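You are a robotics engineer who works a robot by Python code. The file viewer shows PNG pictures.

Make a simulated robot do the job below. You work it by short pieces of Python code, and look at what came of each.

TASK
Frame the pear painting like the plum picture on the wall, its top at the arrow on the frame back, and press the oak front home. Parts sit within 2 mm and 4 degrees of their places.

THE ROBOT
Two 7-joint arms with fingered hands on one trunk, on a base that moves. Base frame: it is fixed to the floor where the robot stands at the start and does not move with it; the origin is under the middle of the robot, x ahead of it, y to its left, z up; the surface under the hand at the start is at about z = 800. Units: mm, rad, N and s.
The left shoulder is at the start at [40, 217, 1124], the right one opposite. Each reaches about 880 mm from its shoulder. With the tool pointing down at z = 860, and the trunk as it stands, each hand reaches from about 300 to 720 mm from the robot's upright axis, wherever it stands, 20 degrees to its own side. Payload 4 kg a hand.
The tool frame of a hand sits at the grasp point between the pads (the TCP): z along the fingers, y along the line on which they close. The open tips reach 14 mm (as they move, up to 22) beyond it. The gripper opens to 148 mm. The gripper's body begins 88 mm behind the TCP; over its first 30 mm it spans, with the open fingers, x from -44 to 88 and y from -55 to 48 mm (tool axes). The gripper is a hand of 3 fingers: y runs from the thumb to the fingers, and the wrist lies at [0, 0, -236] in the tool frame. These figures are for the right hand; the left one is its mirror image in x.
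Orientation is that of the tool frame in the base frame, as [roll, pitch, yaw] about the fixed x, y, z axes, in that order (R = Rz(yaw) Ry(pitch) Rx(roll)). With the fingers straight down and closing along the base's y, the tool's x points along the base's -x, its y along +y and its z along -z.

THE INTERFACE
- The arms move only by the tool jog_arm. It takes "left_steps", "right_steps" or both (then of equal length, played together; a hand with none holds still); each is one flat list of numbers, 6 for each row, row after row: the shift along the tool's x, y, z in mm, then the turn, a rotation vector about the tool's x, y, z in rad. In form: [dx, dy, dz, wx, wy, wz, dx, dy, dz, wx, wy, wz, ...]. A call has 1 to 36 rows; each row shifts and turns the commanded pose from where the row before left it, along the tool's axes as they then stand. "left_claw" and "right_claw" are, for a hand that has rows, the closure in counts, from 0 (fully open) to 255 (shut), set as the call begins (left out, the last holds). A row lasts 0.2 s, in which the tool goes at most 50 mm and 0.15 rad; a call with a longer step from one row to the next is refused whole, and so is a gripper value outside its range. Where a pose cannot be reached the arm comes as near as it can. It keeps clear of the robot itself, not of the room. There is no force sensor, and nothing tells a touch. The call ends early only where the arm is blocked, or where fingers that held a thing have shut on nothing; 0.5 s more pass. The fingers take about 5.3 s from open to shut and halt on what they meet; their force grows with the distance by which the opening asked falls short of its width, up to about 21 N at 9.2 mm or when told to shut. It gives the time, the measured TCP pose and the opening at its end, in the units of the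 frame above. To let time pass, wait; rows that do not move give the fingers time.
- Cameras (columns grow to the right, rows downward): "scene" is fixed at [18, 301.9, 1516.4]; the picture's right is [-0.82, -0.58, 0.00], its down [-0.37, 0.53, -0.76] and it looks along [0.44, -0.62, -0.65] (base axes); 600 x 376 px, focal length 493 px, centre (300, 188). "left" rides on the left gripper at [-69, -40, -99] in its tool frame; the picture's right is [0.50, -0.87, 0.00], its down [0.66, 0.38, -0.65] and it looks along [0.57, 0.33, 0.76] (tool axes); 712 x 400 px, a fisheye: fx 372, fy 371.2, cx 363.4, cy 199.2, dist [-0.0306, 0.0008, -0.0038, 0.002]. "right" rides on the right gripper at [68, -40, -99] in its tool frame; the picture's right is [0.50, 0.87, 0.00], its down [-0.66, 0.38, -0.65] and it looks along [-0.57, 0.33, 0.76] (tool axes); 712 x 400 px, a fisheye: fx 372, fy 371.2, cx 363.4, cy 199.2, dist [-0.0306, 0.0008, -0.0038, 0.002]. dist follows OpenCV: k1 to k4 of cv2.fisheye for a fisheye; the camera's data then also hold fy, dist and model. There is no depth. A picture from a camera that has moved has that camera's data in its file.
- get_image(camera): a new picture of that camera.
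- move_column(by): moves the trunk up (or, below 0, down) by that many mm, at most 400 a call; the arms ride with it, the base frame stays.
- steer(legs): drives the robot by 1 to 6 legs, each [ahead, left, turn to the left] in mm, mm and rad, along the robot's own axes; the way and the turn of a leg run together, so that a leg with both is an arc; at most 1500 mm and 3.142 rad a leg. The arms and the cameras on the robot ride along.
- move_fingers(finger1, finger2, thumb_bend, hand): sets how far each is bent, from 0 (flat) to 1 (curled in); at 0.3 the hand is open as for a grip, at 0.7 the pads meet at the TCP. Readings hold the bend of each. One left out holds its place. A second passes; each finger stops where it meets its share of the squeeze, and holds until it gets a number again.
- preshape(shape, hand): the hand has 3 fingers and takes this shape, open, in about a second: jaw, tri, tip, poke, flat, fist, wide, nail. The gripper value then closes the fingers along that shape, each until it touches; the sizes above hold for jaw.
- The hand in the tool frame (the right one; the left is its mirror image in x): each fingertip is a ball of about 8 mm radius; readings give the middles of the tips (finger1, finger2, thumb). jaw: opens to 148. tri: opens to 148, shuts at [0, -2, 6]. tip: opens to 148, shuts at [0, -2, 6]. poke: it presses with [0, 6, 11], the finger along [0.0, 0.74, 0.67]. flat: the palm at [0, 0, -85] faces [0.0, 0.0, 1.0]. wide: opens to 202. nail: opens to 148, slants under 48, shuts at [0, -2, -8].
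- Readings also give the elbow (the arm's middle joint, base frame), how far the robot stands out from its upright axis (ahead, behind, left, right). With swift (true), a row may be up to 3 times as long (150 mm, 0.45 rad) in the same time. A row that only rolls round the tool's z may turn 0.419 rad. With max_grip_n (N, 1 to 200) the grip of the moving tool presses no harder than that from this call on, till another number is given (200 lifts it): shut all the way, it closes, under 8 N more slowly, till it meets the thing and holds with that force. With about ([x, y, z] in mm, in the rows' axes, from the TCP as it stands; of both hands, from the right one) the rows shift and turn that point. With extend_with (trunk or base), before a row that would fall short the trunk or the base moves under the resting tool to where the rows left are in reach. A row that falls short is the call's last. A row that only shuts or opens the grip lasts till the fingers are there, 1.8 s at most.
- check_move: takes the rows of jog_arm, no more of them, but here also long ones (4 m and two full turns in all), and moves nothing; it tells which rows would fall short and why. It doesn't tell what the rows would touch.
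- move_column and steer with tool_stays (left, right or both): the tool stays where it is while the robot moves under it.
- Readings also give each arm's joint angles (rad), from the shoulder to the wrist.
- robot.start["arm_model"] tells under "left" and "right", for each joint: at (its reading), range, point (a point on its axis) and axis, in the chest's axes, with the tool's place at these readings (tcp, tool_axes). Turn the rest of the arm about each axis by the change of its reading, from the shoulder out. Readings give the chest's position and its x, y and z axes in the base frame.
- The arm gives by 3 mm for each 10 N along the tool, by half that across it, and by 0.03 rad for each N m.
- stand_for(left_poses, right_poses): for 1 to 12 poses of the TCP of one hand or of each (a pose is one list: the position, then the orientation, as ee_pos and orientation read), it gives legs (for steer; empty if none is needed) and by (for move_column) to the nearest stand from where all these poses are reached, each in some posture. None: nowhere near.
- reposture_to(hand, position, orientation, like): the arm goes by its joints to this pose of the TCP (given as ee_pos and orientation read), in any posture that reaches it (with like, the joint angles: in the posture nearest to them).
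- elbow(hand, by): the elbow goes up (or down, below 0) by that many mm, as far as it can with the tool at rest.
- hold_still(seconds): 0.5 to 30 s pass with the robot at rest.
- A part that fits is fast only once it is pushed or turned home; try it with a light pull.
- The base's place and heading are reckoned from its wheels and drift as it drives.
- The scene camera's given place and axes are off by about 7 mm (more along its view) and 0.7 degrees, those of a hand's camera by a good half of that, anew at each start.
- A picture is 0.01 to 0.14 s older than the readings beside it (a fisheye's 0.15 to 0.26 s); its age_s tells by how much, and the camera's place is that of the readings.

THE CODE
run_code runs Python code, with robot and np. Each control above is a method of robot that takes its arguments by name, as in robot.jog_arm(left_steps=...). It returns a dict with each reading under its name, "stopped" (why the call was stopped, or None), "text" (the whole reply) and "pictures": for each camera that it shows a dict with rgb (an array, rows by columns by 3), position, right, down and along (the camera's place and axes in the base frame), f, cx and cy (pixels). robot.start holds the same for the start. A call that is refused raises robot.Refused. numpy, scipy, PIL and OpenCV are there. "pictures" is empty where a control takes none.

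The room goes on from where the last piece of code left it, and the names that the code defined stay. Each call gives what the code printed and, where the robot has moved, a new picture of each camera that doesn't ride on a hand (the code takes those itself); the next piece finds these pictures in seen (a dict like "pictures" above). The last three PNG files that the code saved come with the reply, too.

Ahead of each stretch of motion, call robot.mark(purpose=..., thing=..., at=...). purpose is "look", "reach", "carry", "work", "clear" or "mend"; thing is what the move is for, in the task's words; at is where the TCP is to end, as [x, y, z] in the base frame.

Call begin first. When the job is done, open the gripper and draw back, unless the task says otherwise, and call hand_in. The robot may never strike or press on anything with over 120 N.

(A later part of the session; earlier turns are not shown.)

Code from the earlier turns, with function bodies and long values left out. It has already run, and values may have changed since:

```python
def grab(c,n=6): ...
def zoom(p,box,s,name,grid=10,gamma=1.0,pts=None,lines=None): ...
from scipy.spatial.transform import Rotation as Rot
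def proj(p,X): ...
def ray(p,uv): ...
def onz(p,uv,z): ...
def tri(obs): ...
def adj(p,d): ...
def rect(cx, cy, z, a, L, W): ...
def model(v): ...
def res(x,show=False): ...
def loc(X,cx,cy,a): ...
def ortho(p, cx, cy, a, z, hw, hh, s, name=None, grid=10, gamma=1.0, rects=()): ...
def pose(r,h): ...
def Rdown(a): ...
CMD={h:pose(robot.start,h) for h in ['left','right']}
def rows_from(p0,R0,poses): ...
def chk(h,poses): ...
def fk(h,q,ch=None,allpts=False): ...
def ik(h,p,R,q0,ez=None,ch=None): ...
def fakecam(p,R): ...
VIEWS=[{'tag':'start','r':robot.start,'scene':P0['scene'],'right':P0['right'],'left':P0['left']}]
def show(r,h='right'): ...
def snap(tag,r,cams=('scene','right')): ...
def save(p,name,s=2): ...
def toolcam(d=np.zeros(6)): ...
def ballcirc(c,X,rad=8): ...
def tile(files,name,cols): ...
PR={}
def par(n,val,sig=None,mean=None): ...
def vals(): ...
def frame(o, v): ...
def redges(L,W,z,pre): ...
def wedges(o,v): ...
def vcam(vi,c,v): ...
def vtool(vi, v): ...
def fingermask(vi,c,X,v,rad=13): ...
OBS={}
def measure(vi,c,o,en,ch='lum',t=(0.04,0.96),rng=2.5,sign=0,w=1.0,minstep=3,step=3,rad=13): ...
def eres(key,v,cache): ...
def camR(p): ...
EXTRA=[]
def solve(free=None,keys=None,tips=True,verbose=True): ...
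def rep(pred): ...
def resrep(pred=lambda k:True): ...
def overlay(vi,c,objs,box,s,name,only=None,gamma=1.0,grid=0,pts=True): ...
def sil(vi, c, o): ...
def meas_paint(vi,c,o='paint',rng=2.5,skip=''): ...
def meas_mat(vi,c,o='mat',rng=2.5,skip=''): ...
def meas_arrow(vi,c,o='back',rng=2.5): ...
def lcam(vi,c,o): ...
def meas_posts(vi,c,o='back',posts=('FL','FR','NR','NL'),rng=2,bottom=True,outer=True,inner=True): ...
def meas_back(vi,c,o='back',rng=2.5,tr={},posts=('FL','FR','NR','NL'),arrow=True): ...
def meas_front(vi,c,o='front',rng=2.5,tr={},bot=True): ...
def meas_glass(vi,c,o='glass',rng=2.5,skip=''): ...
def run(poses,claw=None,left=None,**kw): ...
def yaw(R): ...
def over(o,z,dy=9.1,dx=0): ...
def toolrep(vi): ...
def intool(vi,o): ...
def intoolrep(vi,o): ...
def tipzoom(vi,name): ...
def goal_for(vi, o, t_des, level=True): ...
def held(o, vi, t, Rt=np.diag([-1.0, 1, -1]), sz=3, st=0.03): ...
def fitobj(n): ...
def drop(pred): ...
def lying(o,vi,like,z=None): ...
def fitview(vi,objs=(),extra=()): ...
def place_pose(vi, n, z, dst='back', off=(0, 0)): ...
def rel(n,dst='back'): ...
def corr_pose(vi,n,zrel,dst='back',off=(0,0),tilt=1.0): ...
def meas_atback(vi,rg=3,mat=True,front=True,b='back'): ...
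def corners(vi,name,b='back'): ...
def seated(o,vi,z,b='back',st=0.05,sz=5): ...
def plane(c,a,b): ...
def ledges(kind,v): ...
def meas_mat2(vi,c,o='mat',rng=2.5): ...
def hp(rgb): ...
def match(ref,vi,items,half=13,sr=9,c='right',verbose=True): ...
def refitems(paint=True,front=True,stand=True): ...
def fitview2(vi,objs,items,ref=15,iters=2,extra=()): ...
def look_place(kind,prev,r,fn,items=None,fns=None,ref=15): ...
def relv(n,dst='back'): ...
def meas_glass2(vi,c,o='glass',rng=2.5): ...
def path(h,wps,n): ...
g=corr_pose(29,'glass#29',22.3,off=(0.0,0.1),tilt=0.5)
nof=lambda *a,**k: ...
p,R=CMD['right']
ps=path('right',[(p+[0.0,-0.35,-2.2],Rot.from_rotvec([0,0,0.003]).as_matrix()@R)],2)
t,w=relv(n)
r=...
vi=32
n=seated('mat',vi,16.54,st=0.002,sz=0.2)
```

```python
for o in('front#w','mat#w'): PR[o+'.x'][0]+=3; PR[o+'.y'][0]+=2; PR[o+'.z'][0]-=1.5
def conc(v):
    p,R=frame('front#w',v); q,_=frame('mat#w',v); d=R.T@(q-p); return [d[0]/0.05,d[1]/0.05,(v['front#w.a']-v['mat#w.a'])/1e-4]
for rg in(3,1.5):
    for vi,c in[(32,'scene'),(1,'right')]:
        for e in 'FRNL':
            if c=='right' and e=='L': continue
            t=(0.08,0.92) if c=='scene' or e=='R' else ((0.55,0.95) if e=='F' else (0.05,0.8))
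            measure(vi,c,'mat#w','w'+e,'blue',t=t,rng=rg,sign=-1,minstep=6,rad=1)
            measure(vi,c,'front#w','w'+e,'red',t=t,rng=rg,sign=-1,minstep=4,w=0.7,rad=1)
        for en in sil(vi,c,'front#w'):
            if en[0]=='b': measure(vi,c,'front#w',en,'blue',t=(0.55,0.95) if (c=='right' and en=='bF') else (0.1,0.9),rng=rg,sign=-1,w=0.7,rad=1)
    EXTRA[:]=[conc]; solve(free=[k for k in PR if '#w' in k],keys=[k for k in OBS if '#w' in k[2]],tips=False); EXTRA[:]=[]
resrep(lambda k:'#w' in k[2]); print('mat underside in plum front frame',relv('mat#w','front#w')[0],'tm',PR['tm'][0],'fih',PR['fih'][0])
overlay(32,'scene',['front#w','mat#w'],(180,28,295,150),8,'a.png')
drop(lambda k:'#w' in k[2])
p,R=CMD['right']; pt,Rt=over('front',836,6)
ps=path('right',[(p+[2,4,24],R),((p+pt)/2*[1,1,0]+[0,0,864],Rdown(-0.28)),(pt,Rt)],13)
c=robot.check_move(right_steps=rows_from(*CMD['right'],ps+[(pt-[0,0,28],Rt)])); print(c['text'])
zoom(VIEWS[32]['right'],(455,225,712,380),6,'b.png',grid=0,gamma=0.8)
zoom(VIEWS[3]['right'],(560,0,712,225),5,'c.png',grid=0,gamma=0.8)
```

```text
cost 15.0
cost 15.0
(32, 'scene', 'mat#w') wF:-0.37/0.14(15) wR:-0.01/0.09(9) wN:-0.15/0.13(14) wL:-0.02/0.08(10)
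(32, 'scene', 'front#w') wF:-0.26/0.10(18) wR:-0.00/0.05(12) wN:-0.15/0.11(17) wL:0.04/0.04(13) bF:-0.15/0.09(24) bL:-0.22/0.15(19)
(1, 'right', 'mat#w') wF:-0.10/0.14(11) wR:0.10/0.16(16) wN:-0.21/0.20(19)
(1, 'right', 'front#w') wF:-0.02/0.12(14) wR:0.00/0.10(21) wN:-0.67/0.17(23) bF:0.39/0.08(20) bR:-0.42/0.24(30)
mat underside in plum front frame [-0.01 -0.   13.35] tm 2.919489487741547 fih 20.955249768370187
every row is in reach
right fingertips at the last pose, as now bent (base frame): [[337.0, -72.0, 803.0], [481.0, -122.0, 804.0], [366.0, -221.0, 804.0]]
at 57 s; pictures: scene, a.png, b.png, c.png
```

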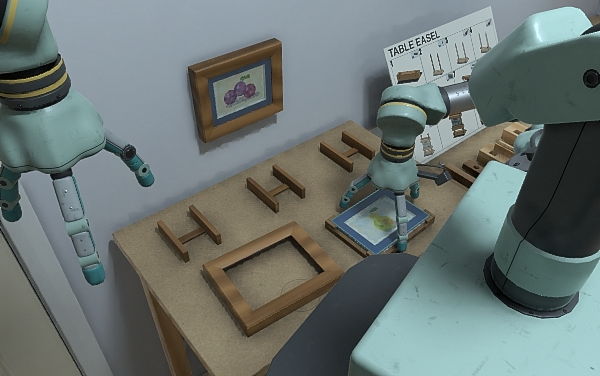

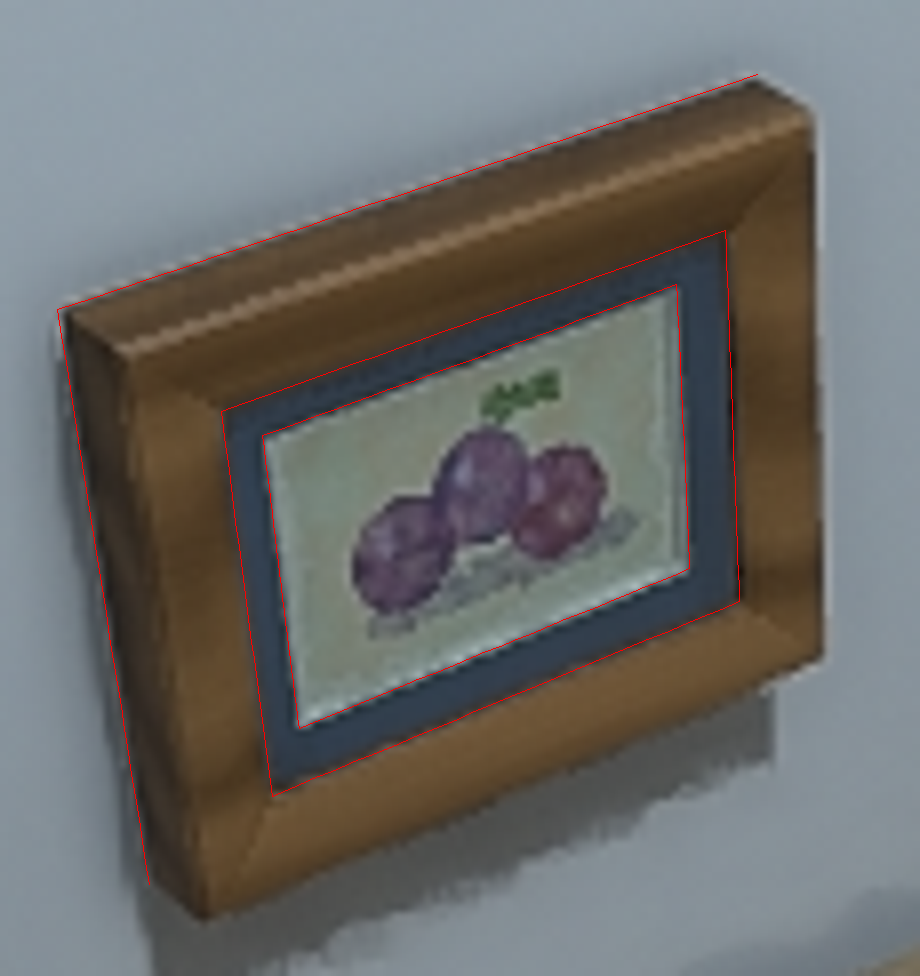

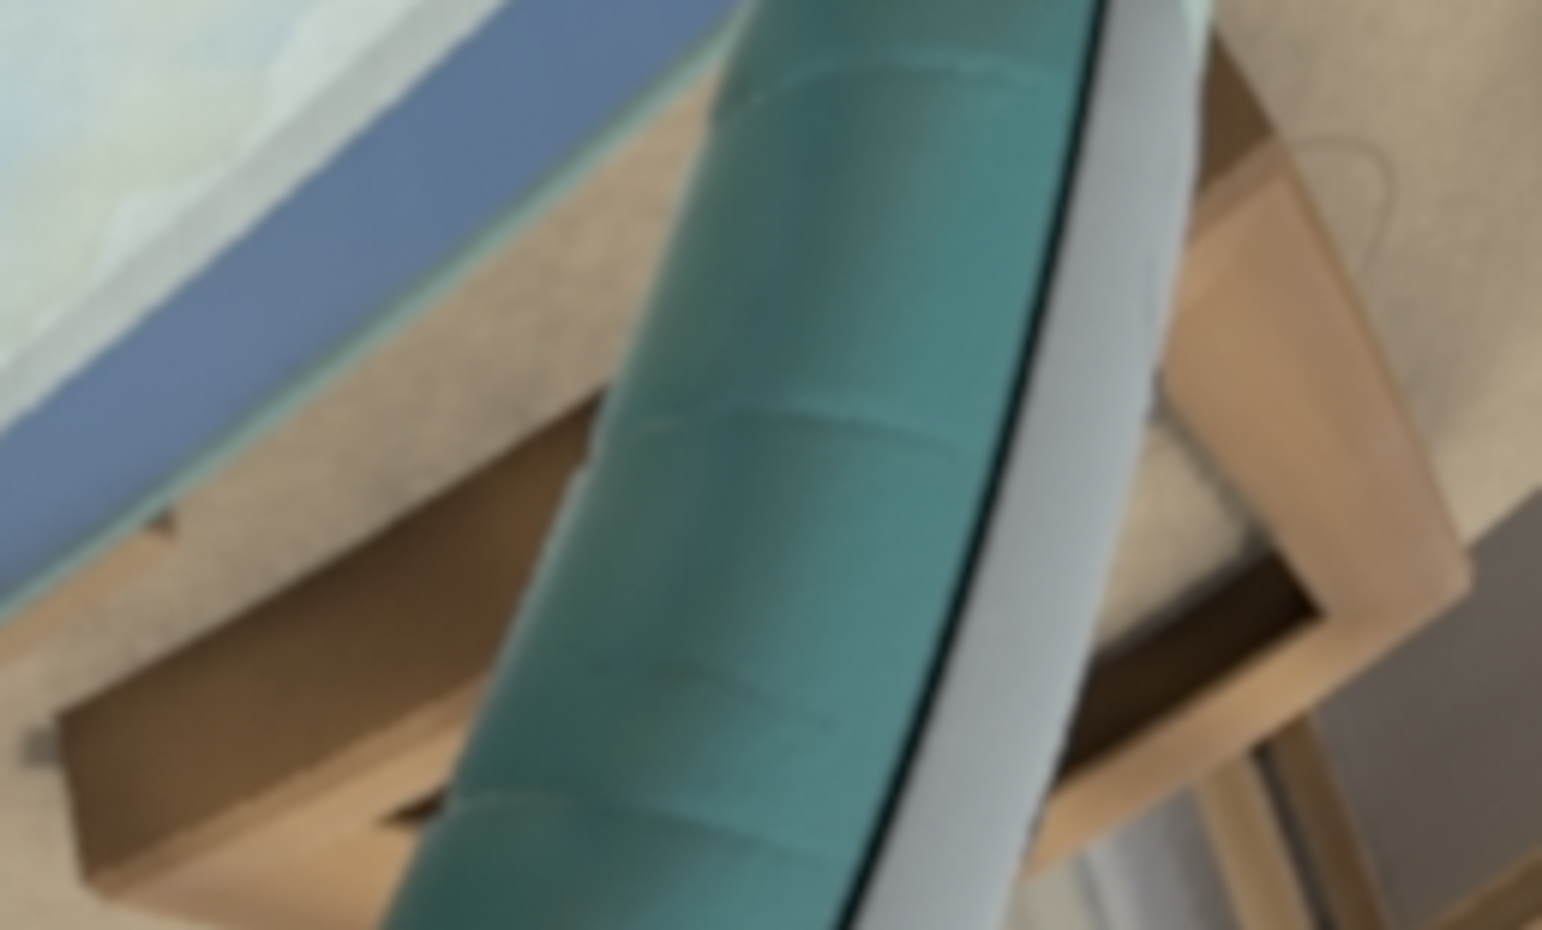

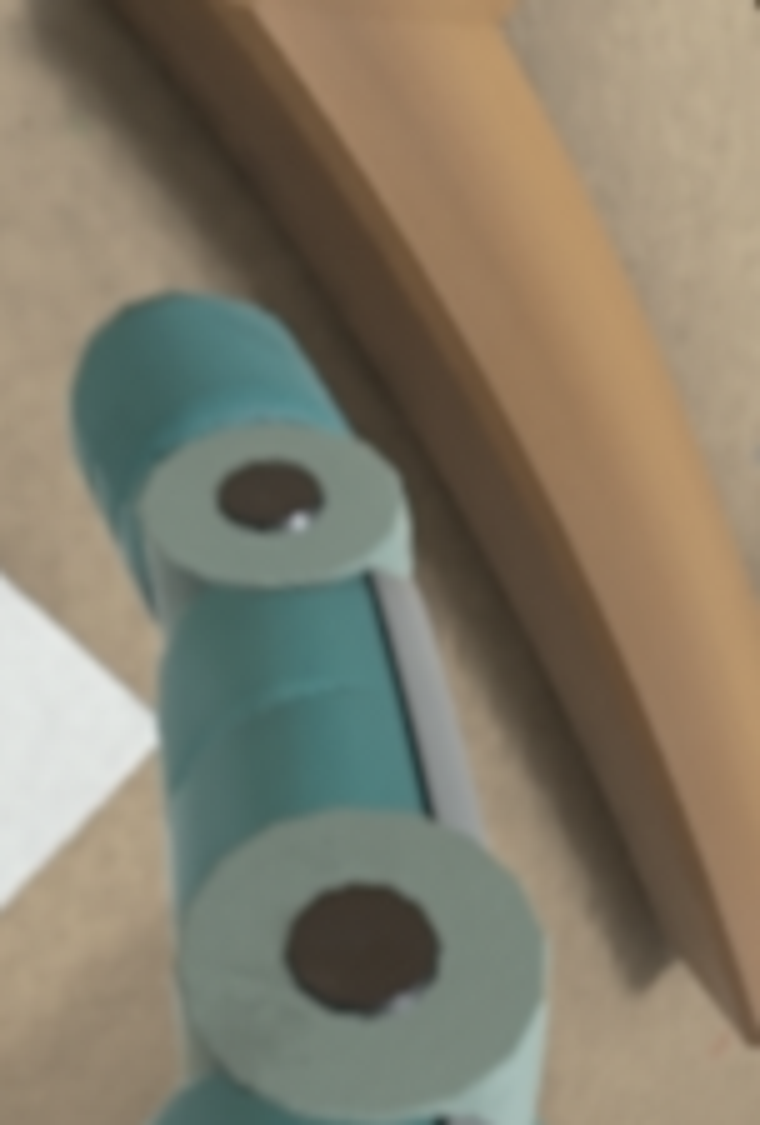

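```python
v=vals(); c=toolcam(np.array([v[f'right.m{i}'] for i in range(6)]))
for vi_,uvs in [(2,[(28.3,105),(47,195)]),(3,[(94.5,98.5),(84.5,186)]),(0,[(124.5,100),(103,186)])]:
    d=ray(c,uvs); X=c['position']+d*((10.5-c['position'][0])/d[:,0])[:,None]; t=np.array(VIEWS[vi_]['r']['right_fingertips'][2])
    print(t,X[0],X[1],'distal splay',np.degrees(np.arctan2(-(t[1]-X[0,1]),t[2]-X[0,2])))
robot.mark(purpose='reach',thing='oak front',at=over('front',814,7)[0].round(1).tolist())
p,R=CMD['right']; pt,Rt=over('front',835,7)
ps=path('right',[(p+[2,4,22],R),((p+pt)/2*[1,1,0]+[0,0,860],Rdown(-0.28)),(pt,Rt)],12)
r=run(ps+ps[-1:]*2,claw=0,max_grip_n=10)
v=snap('hoverF',r); vi=len(VIEWS)-1; print(vi)
overlay(vi,'right',['front'],(0,0,712,400),2,'a.png',only=lambda e:True); save(v['right'],'b.png')
zoom(v['scene'],(310,160,450,270),9,'c.png',grid=0,gamma=0.8)
```

```text
[   0.2 -108.   -13. ] [ 10.5  -98.96 -35.4 ] [ 10.5  -74.78 -55.87] distal splay 21.97565108430285
[ -0.2 -90.    1.3] [ 10.5  -84.17 -22.18] [ 10.5  -68.56 -49.37] distal splay 13.941843875678519
[  0.  -81.8   6. ] [ 10.5  -76.55 -17.52] [ 10.5  -64.87 -47.17] distal splay 12.582610191428268
t 60.0 stopped None
   ee_pos [393.7, -139.8, 833.6]
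   orientation [-3.141, 0.003, 2.81]
   finger_gap 201.9
   bend [0.04, 0.04, 0.0]
   fingertips [[95.4, 55.2, -11.8], [-96.3, 55.4, -12.4], [0.5, -108.6, -13.6]]
   joint angles [1.204, 0.63, -1.297, 2.173, -2.588, 2.225, 2.588]
   elbow [335.0, -406.8, 1020.8]
   chest [4.9, 0.6, 1123.7] [-1.8, 1.8, -0.003]
   cmd [ 394.38 -139.52  835.  ] text: 
33
at 60 s; pictures: scene, a.png, b.png, c.png
```

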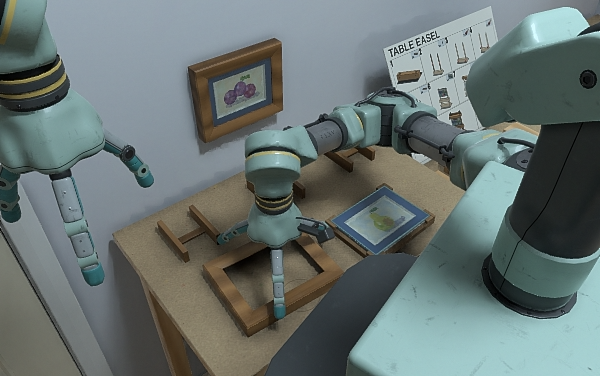

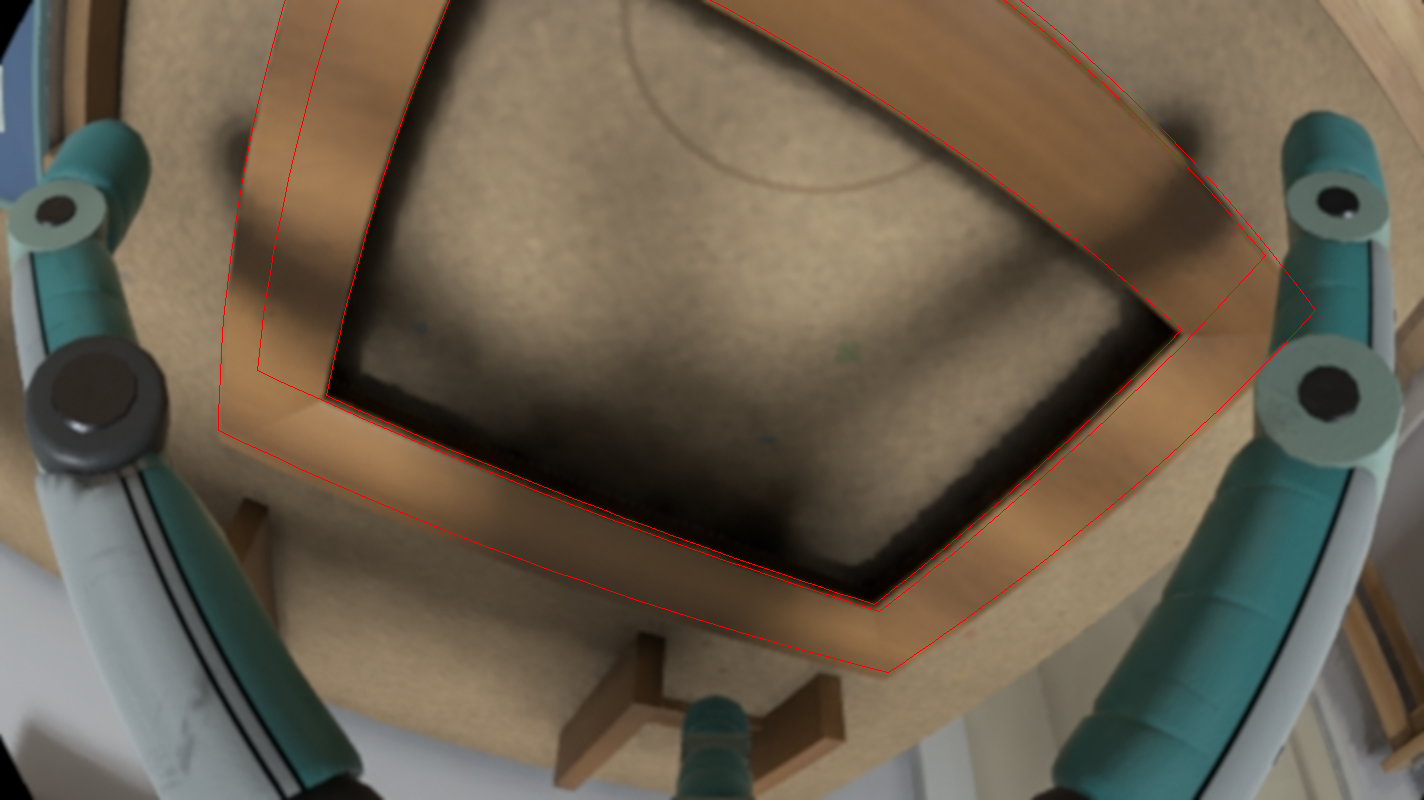

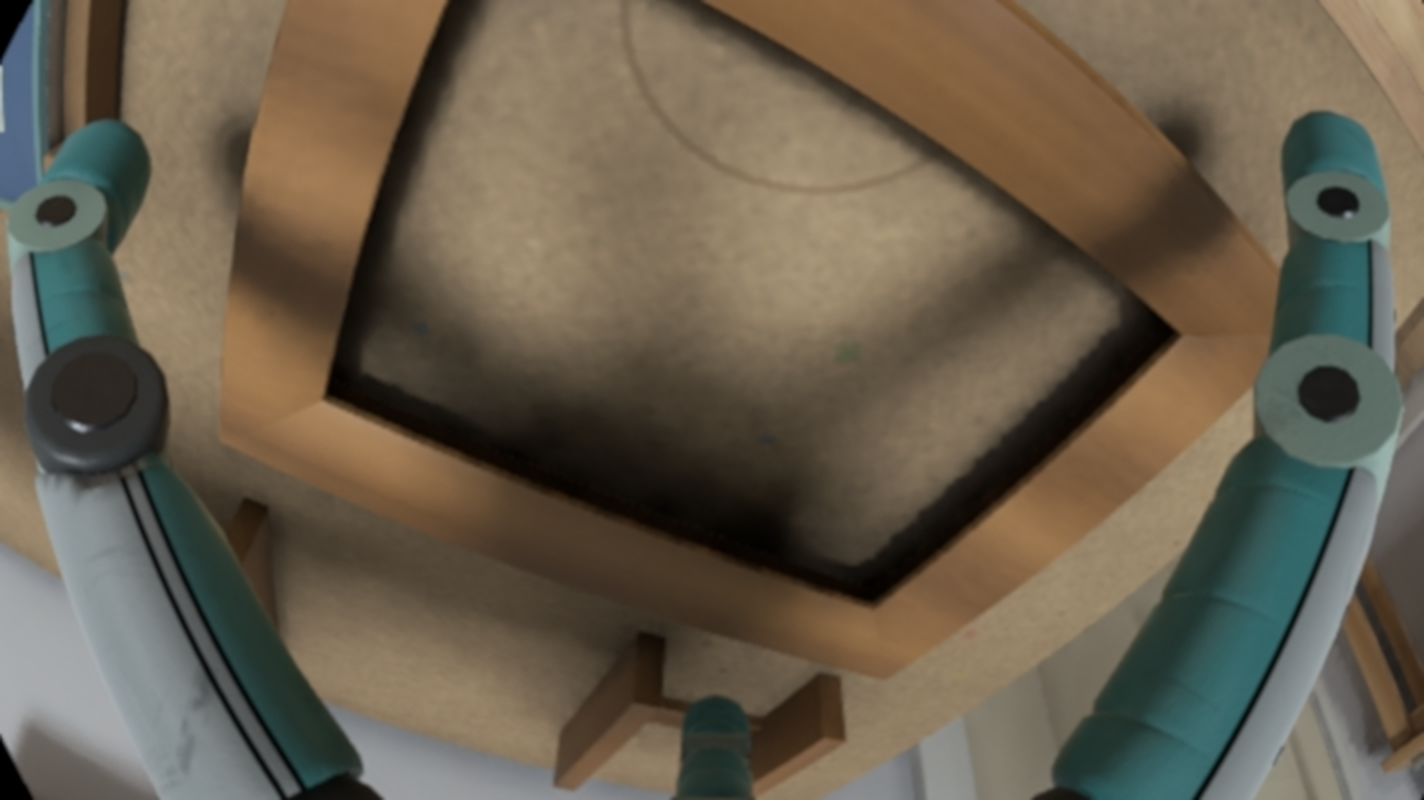

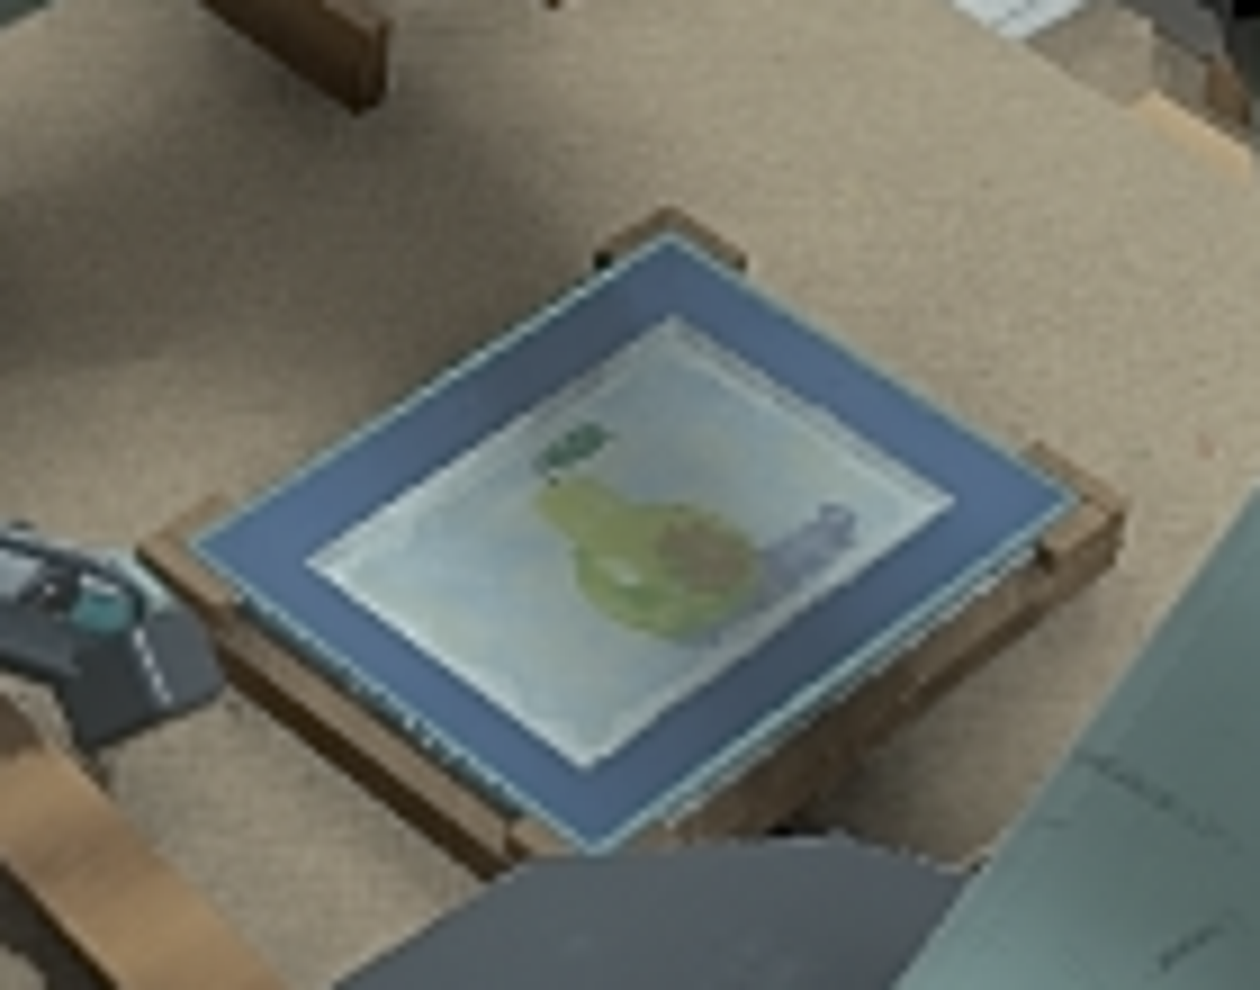

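```python
_ledges1=ledges
def ledges(kind,v):
    E=_ledges1(kind,v)
    if kind=='front':
        E.update(redges(v['fL']-2*v['fc'],v['fW']-2*v['fc'],v['fh']+v['fc'],'u'))
    return E
par('fc',2,0.5); par('fh',23,2); par('fL',200.5,2); par('fW',160.5,2)
def meas_front2(vi,c,o='front',rng=2.5,bot=True,tr={}):
    l=lcam(vi,c,o); v=vals(); h=l[2]-v['fh']
    for n,d in zip('FRNL',[v['fW']/2-l[0],v['fL']/2+l[1],v['fW']/2+l[0],v['fL']/2-l[1]]):
        t=tr.get(n,(0.06,0.94))
        for e in 'tub': OBS.pop((vi,c,o,e+n),None)
        if t is None: continue
        if d>0: measure(vi,c,o,('u' if d/h>1 else 't')+n,'red',t=t,rng=rng,sign=1,w=0.5,minstep=2)
        elif bot: measure(vi,c,o,'b'+n,'lum',t=t,rng=rng,sign=-1,w=0.7,minstep=12)
        measure(vi,c,o,'w'+n,'red',t=(0.06,0.94),rng=rng,sign=-1,w=0.7)
vi=33; vcam(vi,'right',vals())
for rg in(4,2):
    meas_front2(vi,'right',rng=rg); fitview(vi)
for vv,c in[(0,'right'),(1,'right'),(2,'right'),(0,'left'),(15,'right'),(3,'right')]: meas_front2(vv,c,rng=2.5)
meas_front2(0,'scene',rng=1.5,tr={'N':(0.2,0.9)}); OBS.pop((0,'scene','front','bL'),None)
measure(15,'right','front','tR','lum',t=(0.06,0.4),rng=3,sign=1,w=0.5); measure(3,'right','front','tF','lum',t=(0.1,0.4),rng=3,sign=1,w=0.3)
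keys=[k for k in OBS if k[0] in(0,1,2,3,15,33) and '#w' not in k[2]]
solve(free=['fL','fW','fh','fc','fiL','fiW','fih','front.x','front.y','front.a']+[f'v33right.{i}' for i in range(6)]+[f'left.m{i}' for i in range(6)],keys=[k for k in keys if k[2]=='front' or k[1]=='left'],tips=False)
rep(lambda k:k.startswith('f') and '#' not in k); resrep(lambda k:k in keys and k[2]=='front'); toolrep(33); intoolrep(33,'front')
overlay(33,'right',['front'],(0,0,712,400),2,'a.png')
overlay(32,'right',['front'],(455,225,712,380),6,'b.png',only=lambda e:e in('bR','tR','uR','uN','uL','wL','uF'),gamma=0.8)
```

```text
cost 33.9
cost 28.1
cost 33.3
front.x=396.56±0.11, front.y=-133.06±0.16, front.a=-0.3358±0.0016, fL=200.81±0.37, fW=160.18±0.27, fh=24.25±0.22, fiL=148.25±0.26, fiW=107.63±0.18, fih=21.03±0.15, fc=2.72±0.41
(0, 'scene', 'front') wF:-0.06/0.13(22) wR:-0.21/0.08(14) wN:-0.08/0.05(24) wL:-0.02/0.06(15) tF:0.01/0.10(30) tR:-0.51/0.04(21) bN:0.14/0.05(26)
(0, 'right', 'front') wF:0.19/0.08(19) wR:-0.19/0.12(19) wL:-0.13/0.09(4) tF:-0.52/0.09(26) bR:0.20/0.08(28) uL:-0.15/0.05(4)
(1, 'right', 'front') wF:0.22/0.09(19) wR:-0.25/0.11(21) wN:0.13/0.07(20) wL:-0.11/0.25(18) tF:-0.46/0.14(26) bR:0.15/0.08(32) tN:-0.09/0.11(27) uL:-0.07/0.10(25)
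(2, 'right', 'front') wF:0.29/0.07(4) wR:-0.34/0.10(10) tF:-0.55/0.10(11) bR:0.33/0.05(34)
(0, 'left', 'front') wR:-0.30/0.07(13) wN:-0.07/0.11(35) wL:-0.08/0.09(17) tR:-0.20/0.10(19) tN:0.19/0.31(46) tL:-0.08/0.19(25)
(33, 'right', 'front') wF:-0.29/0.57(47) wR:0.24/0.24(52) wN:-0.06/0.10(46) wL:-0.08/0.83(59) uF:0.70/0.22(15) tR:-0.61/0.41(36) tN:-0.10/0.17(17) uL:0.33/0.15(34)
(15, 'right', 'front') uF:0.56/0.07(5) bR:0.20/0.07(24) tN:0.01/0.15(22) wN:0.23/0.09(7) uL:0.21/0.42(15) wL:0.49/0.25(5) tR:0.27/0.12(15)
(3, 'right', 'front') wF:0.10/0.06(27)
33 fit -cmd [-1.35 -0.05 -1.83] [-5.11 -2.36  4.25]
33 read -cmd [-0.68 -0.28 -1.4 ] [-1.54 -2.64  5.06]
33 cam -cmd [-0.84 -0.2  -1.62] [-1.66 -3.9   3.29]
front in tool [-1.08  7.45 34.82] [ 4.04  3.91 -3.42]
at 60 s; pictures: a.png, b.png
```

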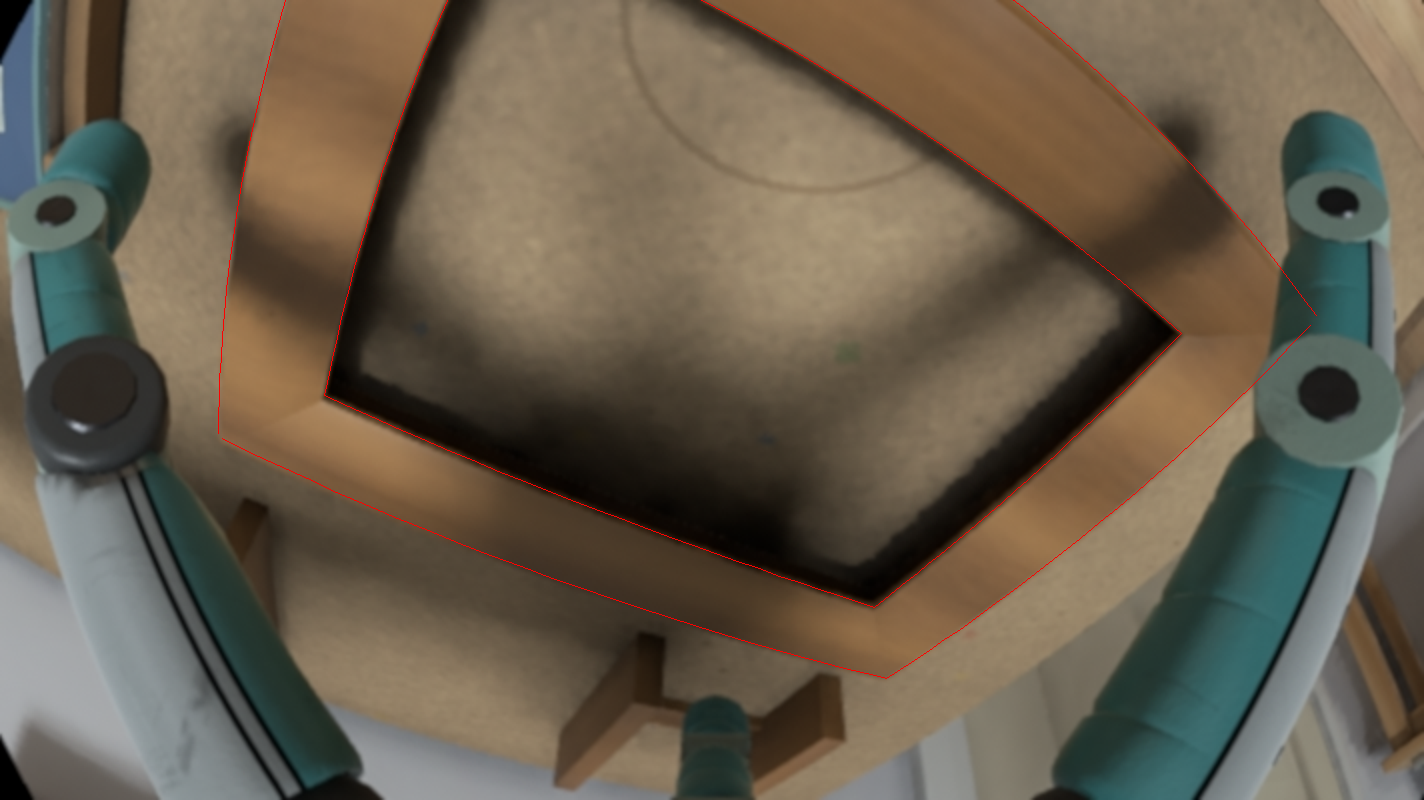

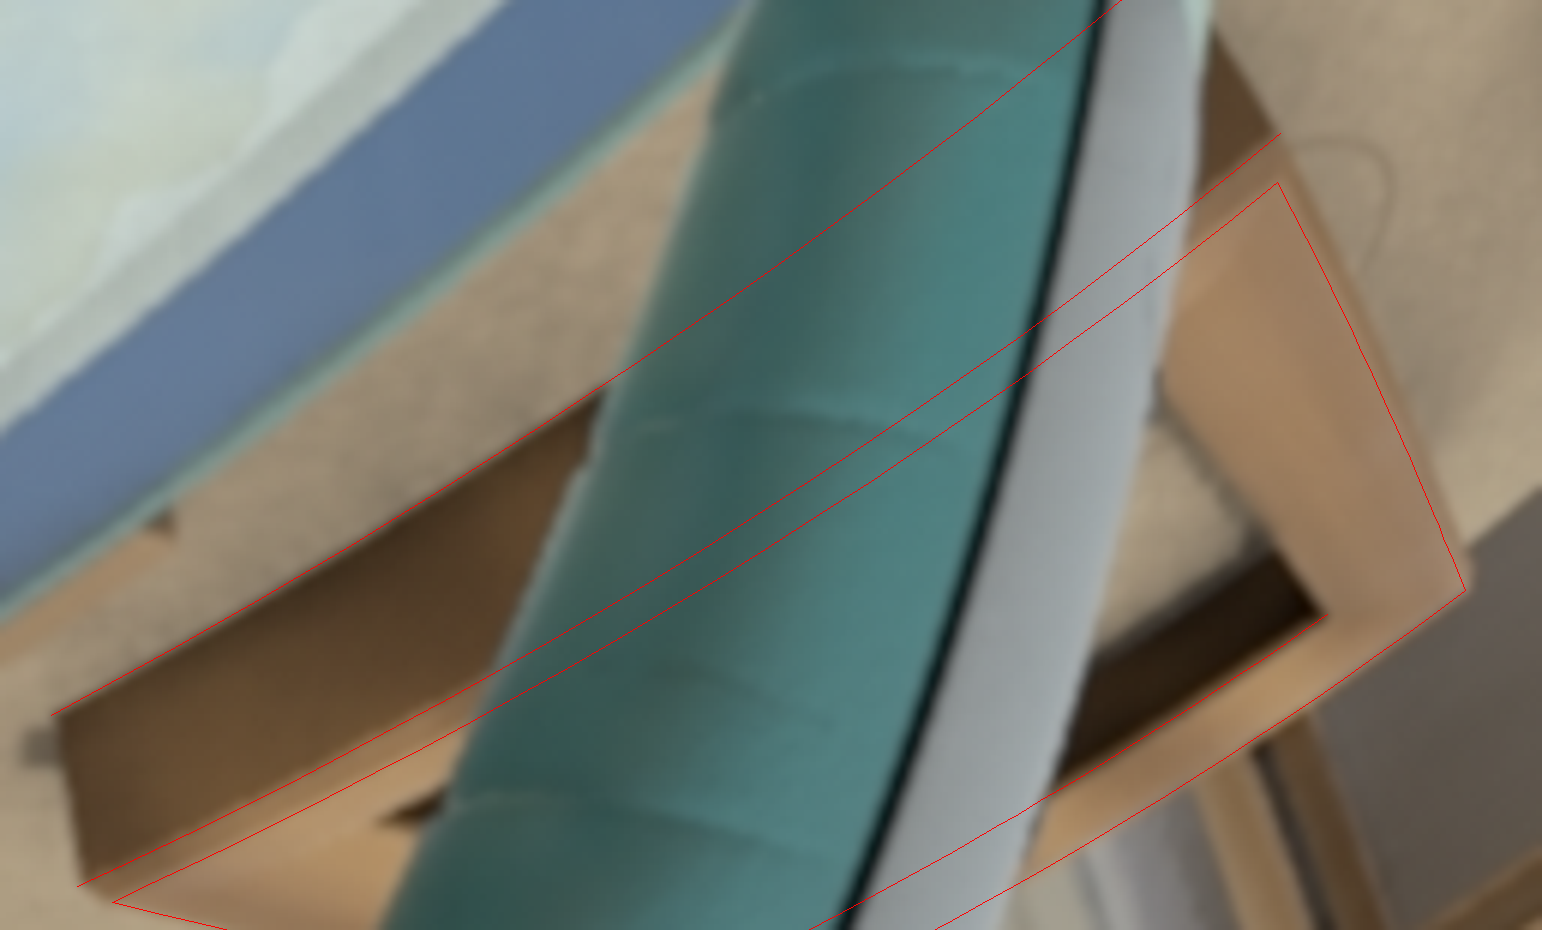

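```python
def meas_front3(vi,c,o='front',rng=2.5):
    if c=='scene':
        meas_front2(vi,c,o,rng,bot=False); return
    meas_front2(vi,c,o,rng,bot=False)
    for n in 'FL': measure(vi,c,o,'w'+n,'lum',t=(0.06,0.94),rng=rng,sign=-1,w=0.7)
for rg in(3,2): meas_front3(33,'right',rng=rg); fitview(33)
resrep(lambda k:k[0]==33); intoolrep(33,'front')
g=goal_for(33,'front',[-0.5,7.5,17.8]); print(g[0],yaw(g[1]))
ps=path('right',[g],4); r=run(ps+ps[-1:]*2)
v=snap('downF',r); vi=len(VIEWS)-1; vcam(vi,'right',vals())
for i in range(6): PR[f'v{vi}right.{i}'][2]*=2
for rg in(9,4,2): meas_front3(vi,'right',rng=rg); fitview(vi)
resrep(lambda k:k[0]==vi); toolrep(vi); intoolrep(vi,'front')
t,_=intool(vi,'front')
def heldfit(kind,vi,t,Rt,fn,r0=None):
    n=held(kind,vi,t,Rt)
    for rg in(10,5,2): fn(vi,'right',n,rng=rg); fitobj(n)
    intoolrep(vi,n); resrep(lambda k:k[2]==n); return n
if abs(t[0]+0.5)<2.5 and abs(t[1]-7.5)<3 and abs(t[2]-17.8)<1.2:
    r=run([CMD['right']]*3,claw=255,max_grip_n=10)
    v=snap('gripF',r); vi=len(VIEWS)-1
    n=heldfit('front',vi,np.array([-0.5,r['right_fingertips'][2][1]+106.5,t[2]]),np.diag([-1.,1,-1]),meas_front3)
    overlay(vi,'right',[n],(0,0,712,400),2,'a.png'); zoom(v['scene'],(190,200,360,345),7,'b.png',grid=0,gamma=0.8)
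```

```text
cost 20.6
cost 16.7
(33, 'right', 'front') wF:0.85/1.04(46) wR:0.21/0.25(52) wN:0.17/0.12(46) wL:0.20/0.22(60) uF:-0.13/0.37(52) tR:-1.12/0.38(35) tN:-0.34/0.17(18) uL:-0.55/0.17(47)
front in tool [-1.1   7.62 34.11] [ 0.77  2.4  -2.44]
[ 395.03 -139.65  818.69] -0.3390623033117895
t 61.3 stopped None
   ee_pos [394.4, -139.1, 817.0]
   orientation [3.14, 0.003, 2.801]
   finger_gap 201.9
   bend [0.04, 0.04, 0.0]
   fingertips [[95.4, 55.2, -11.8], [-96.3, 55.4, -12.4], [0.5, -108.6, -13.6]]
   joint angles [1.169, 0.63, -1.309, 2.159, -2.615, 2.197, 2.595]
   elbow [327.5, -409.8, 1009.3]
   chest [4.9, 0.7, 1123.7] [-1.8, 1.8, -0.003]
   cmd [ 395.03 -139.65  818.69] text: 
cost 25.5
cost 23.2
cost 16.3
(34, 'right', 'front') wF:0.63/0.11(45) wR:0.20/0.42(54) wN:0.18/0.10(48) wL:0.08/0.22(60) uF:-0.78/0.38(43) tR:-1.84/0.14(17) tN:-0.34/0.09(14) uL:-0.97/0.44(34)
34 fit -cmd [-0.9  -0.21 -1.76] [-0.6  -2.22 -0.26]
34 read -cmd [-0.63  0.55 -1.69] [-1.02 -5.36 -1.5 ]
34 cam -cmd [ 0.34  0.16 -1.74] [-2.61 -4.14 -1.17]
front in tool [-0.03  7.21 18.61] [-0.94 -0.1   3.53]
t 62.9 stopped None
   ee_pos [394.3, -140.9, 818.0]
   orientation [3.139, 0.003, 2.801]
   finger_gap 184.6
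   bend [0.16, 0.15, 0.09]
   fingertips [[86.5, 48.3, -4.8], [-86.5, 49.0, -6.0], [0.1, -100.3, -6.1]]
   joint angles [1.171, 0.632, -1.306, 2.161, -2.613, 2.197, 2.595]
   elbow [329.3, -408.1, 1011.6]
   chest [4.5, 0.5, 1123.7] [-1.8, 1.8, -0.003]
   cmd [ 395.03 -139.65  818.69] text: 
cost 21.4
cost 21.4
cost 13.4
front#35 in tool [-0.97  6.8  19.31] [-3.62 -1.73  2.76]
(35, 'right', 'front#35') wF:0.39/0.09(47) wR:0.32/0.50(54) wN:0.15/0.14(43) wL:0.13/0.18(46) uF:-1.07/0.22(36) tR:-1.77/0.17(6) tN:-0.30/0.08(9) uL:-0.94/0.55(23)
at 63 s; pictures: scene, a.png, b.png
```

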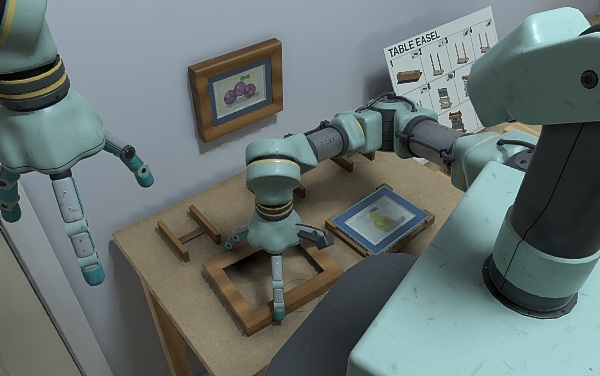

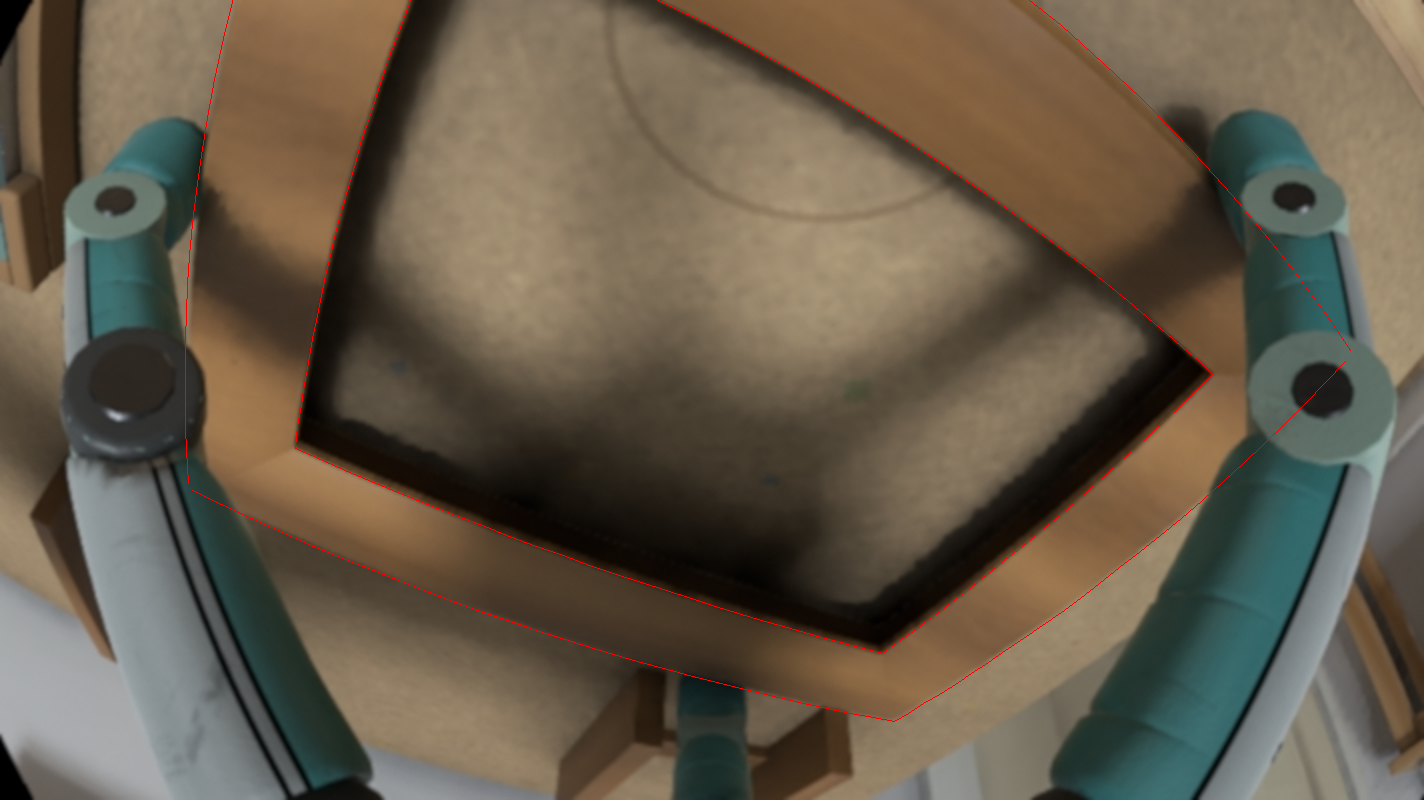

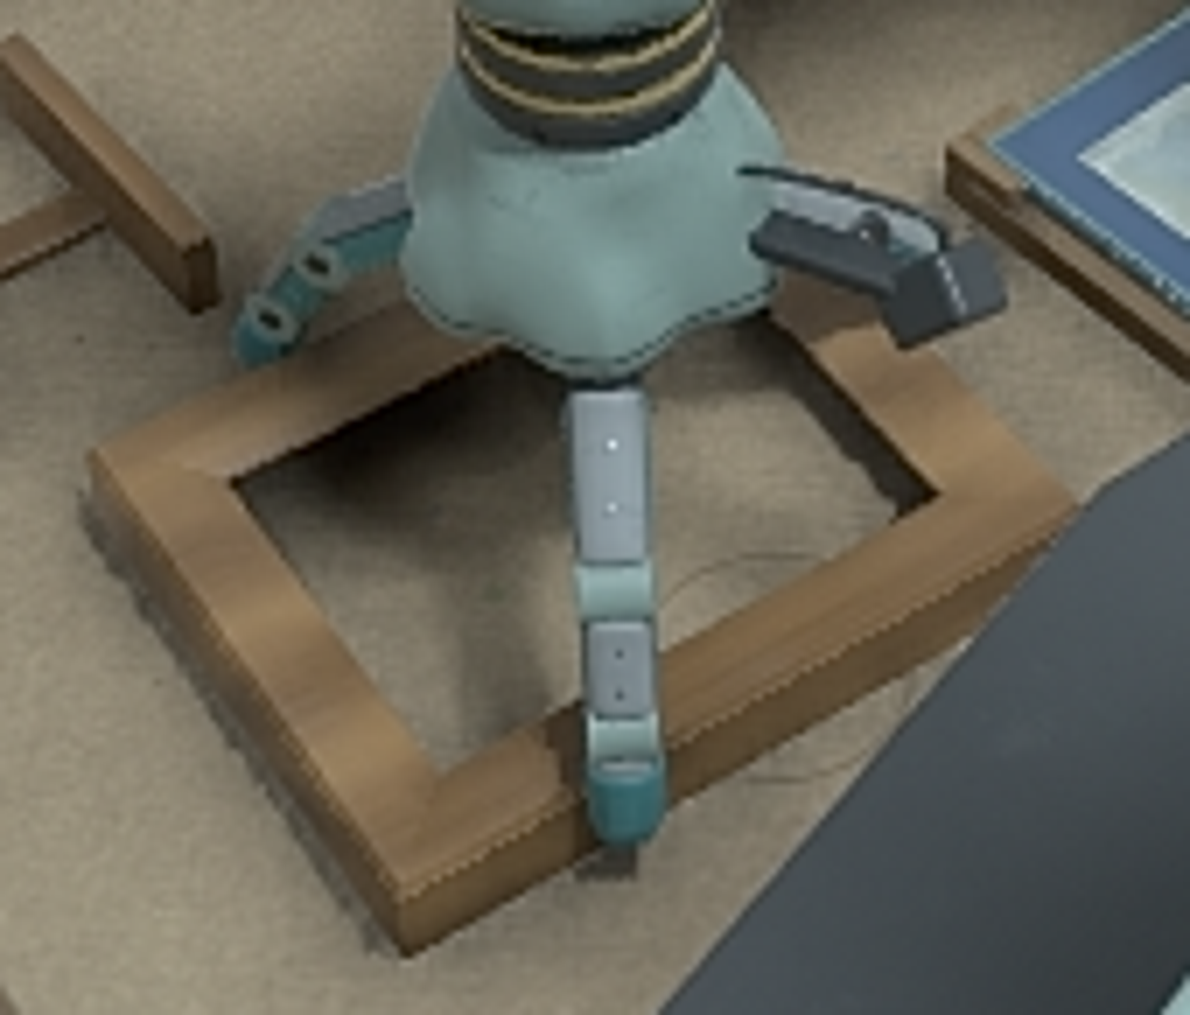

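```python
robot.mark(purpose='carry',thing='oak front',at=[305,-368,821])
p,R=CMD['right']
ps=path('right',[(p+[0,0,6],R)],3); r=run(ps+ps[-1:]*2)
if r['stopped']: r=run([CMD['right']],claw=0)
v=snap('liftF',r); vi=len(VIEWS)-1
n=heldfit('front',vi,*intool(35,'front#35'),meas_front3); toolrep(vi)
overlay(vi,'right',[n],(0,0,712,400),2,'a.png'); zoom(v['scene'],(190,200,360,345),7,'b.png',grid=0,gamma=0.8)
```

```text
t 64.0 stopped None
   ee_pos [394.3, -139.1, 822.5]
   orientation [3.14, 0.003, 2.801]
   finger_gap 183.8
   bend [0.17, 0.15, 0.1]
   fingertips [[85.0, 48.0, -4.0], [-85.7, 49.9, -5.7], [-0.5, -96.7, -5.6]]
   joint angles [1.182, 0.63, -1.304, 2.162, -2.604, 2.208, 2.594]
   elbow [330.5, -409.2, 1013.6]
   chest [5.0, 0.6, 1123.6] [-1.8, 1.8, -0.003]
   cmd [ 395.03 -139.65  824.69] text: 
cost 19.2
cost 19.9
cost 12.5
front#36 in tool [-1.21  8.64 21.36] [-18.5   -4.14   1.64]
(36, 'right', 'front#36') wF:0.41/0.10(48) wR:0.26/0.41(55) wN:0.19/0.10(45) wL:0.14/0.18(51) uF:-0.97/0.33(40) tR:-1.89/0.07(4) tN:-0.38/0.14(10) uL:-0.78/0.34(27)
36 fit -cmd [ 0.14  0.18 -1.05] [-2.84 -4.12 -0.59]
36 read -cmd [-0.73  0.55 -2.19] [-1.02 -5.36 -1.5 ]
36 cam -cmd [ 0.14  0.18 -1.05] [-2.84 -4.12 -0.59]
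at 64 s; pictures: scene, a.png, b.png
```

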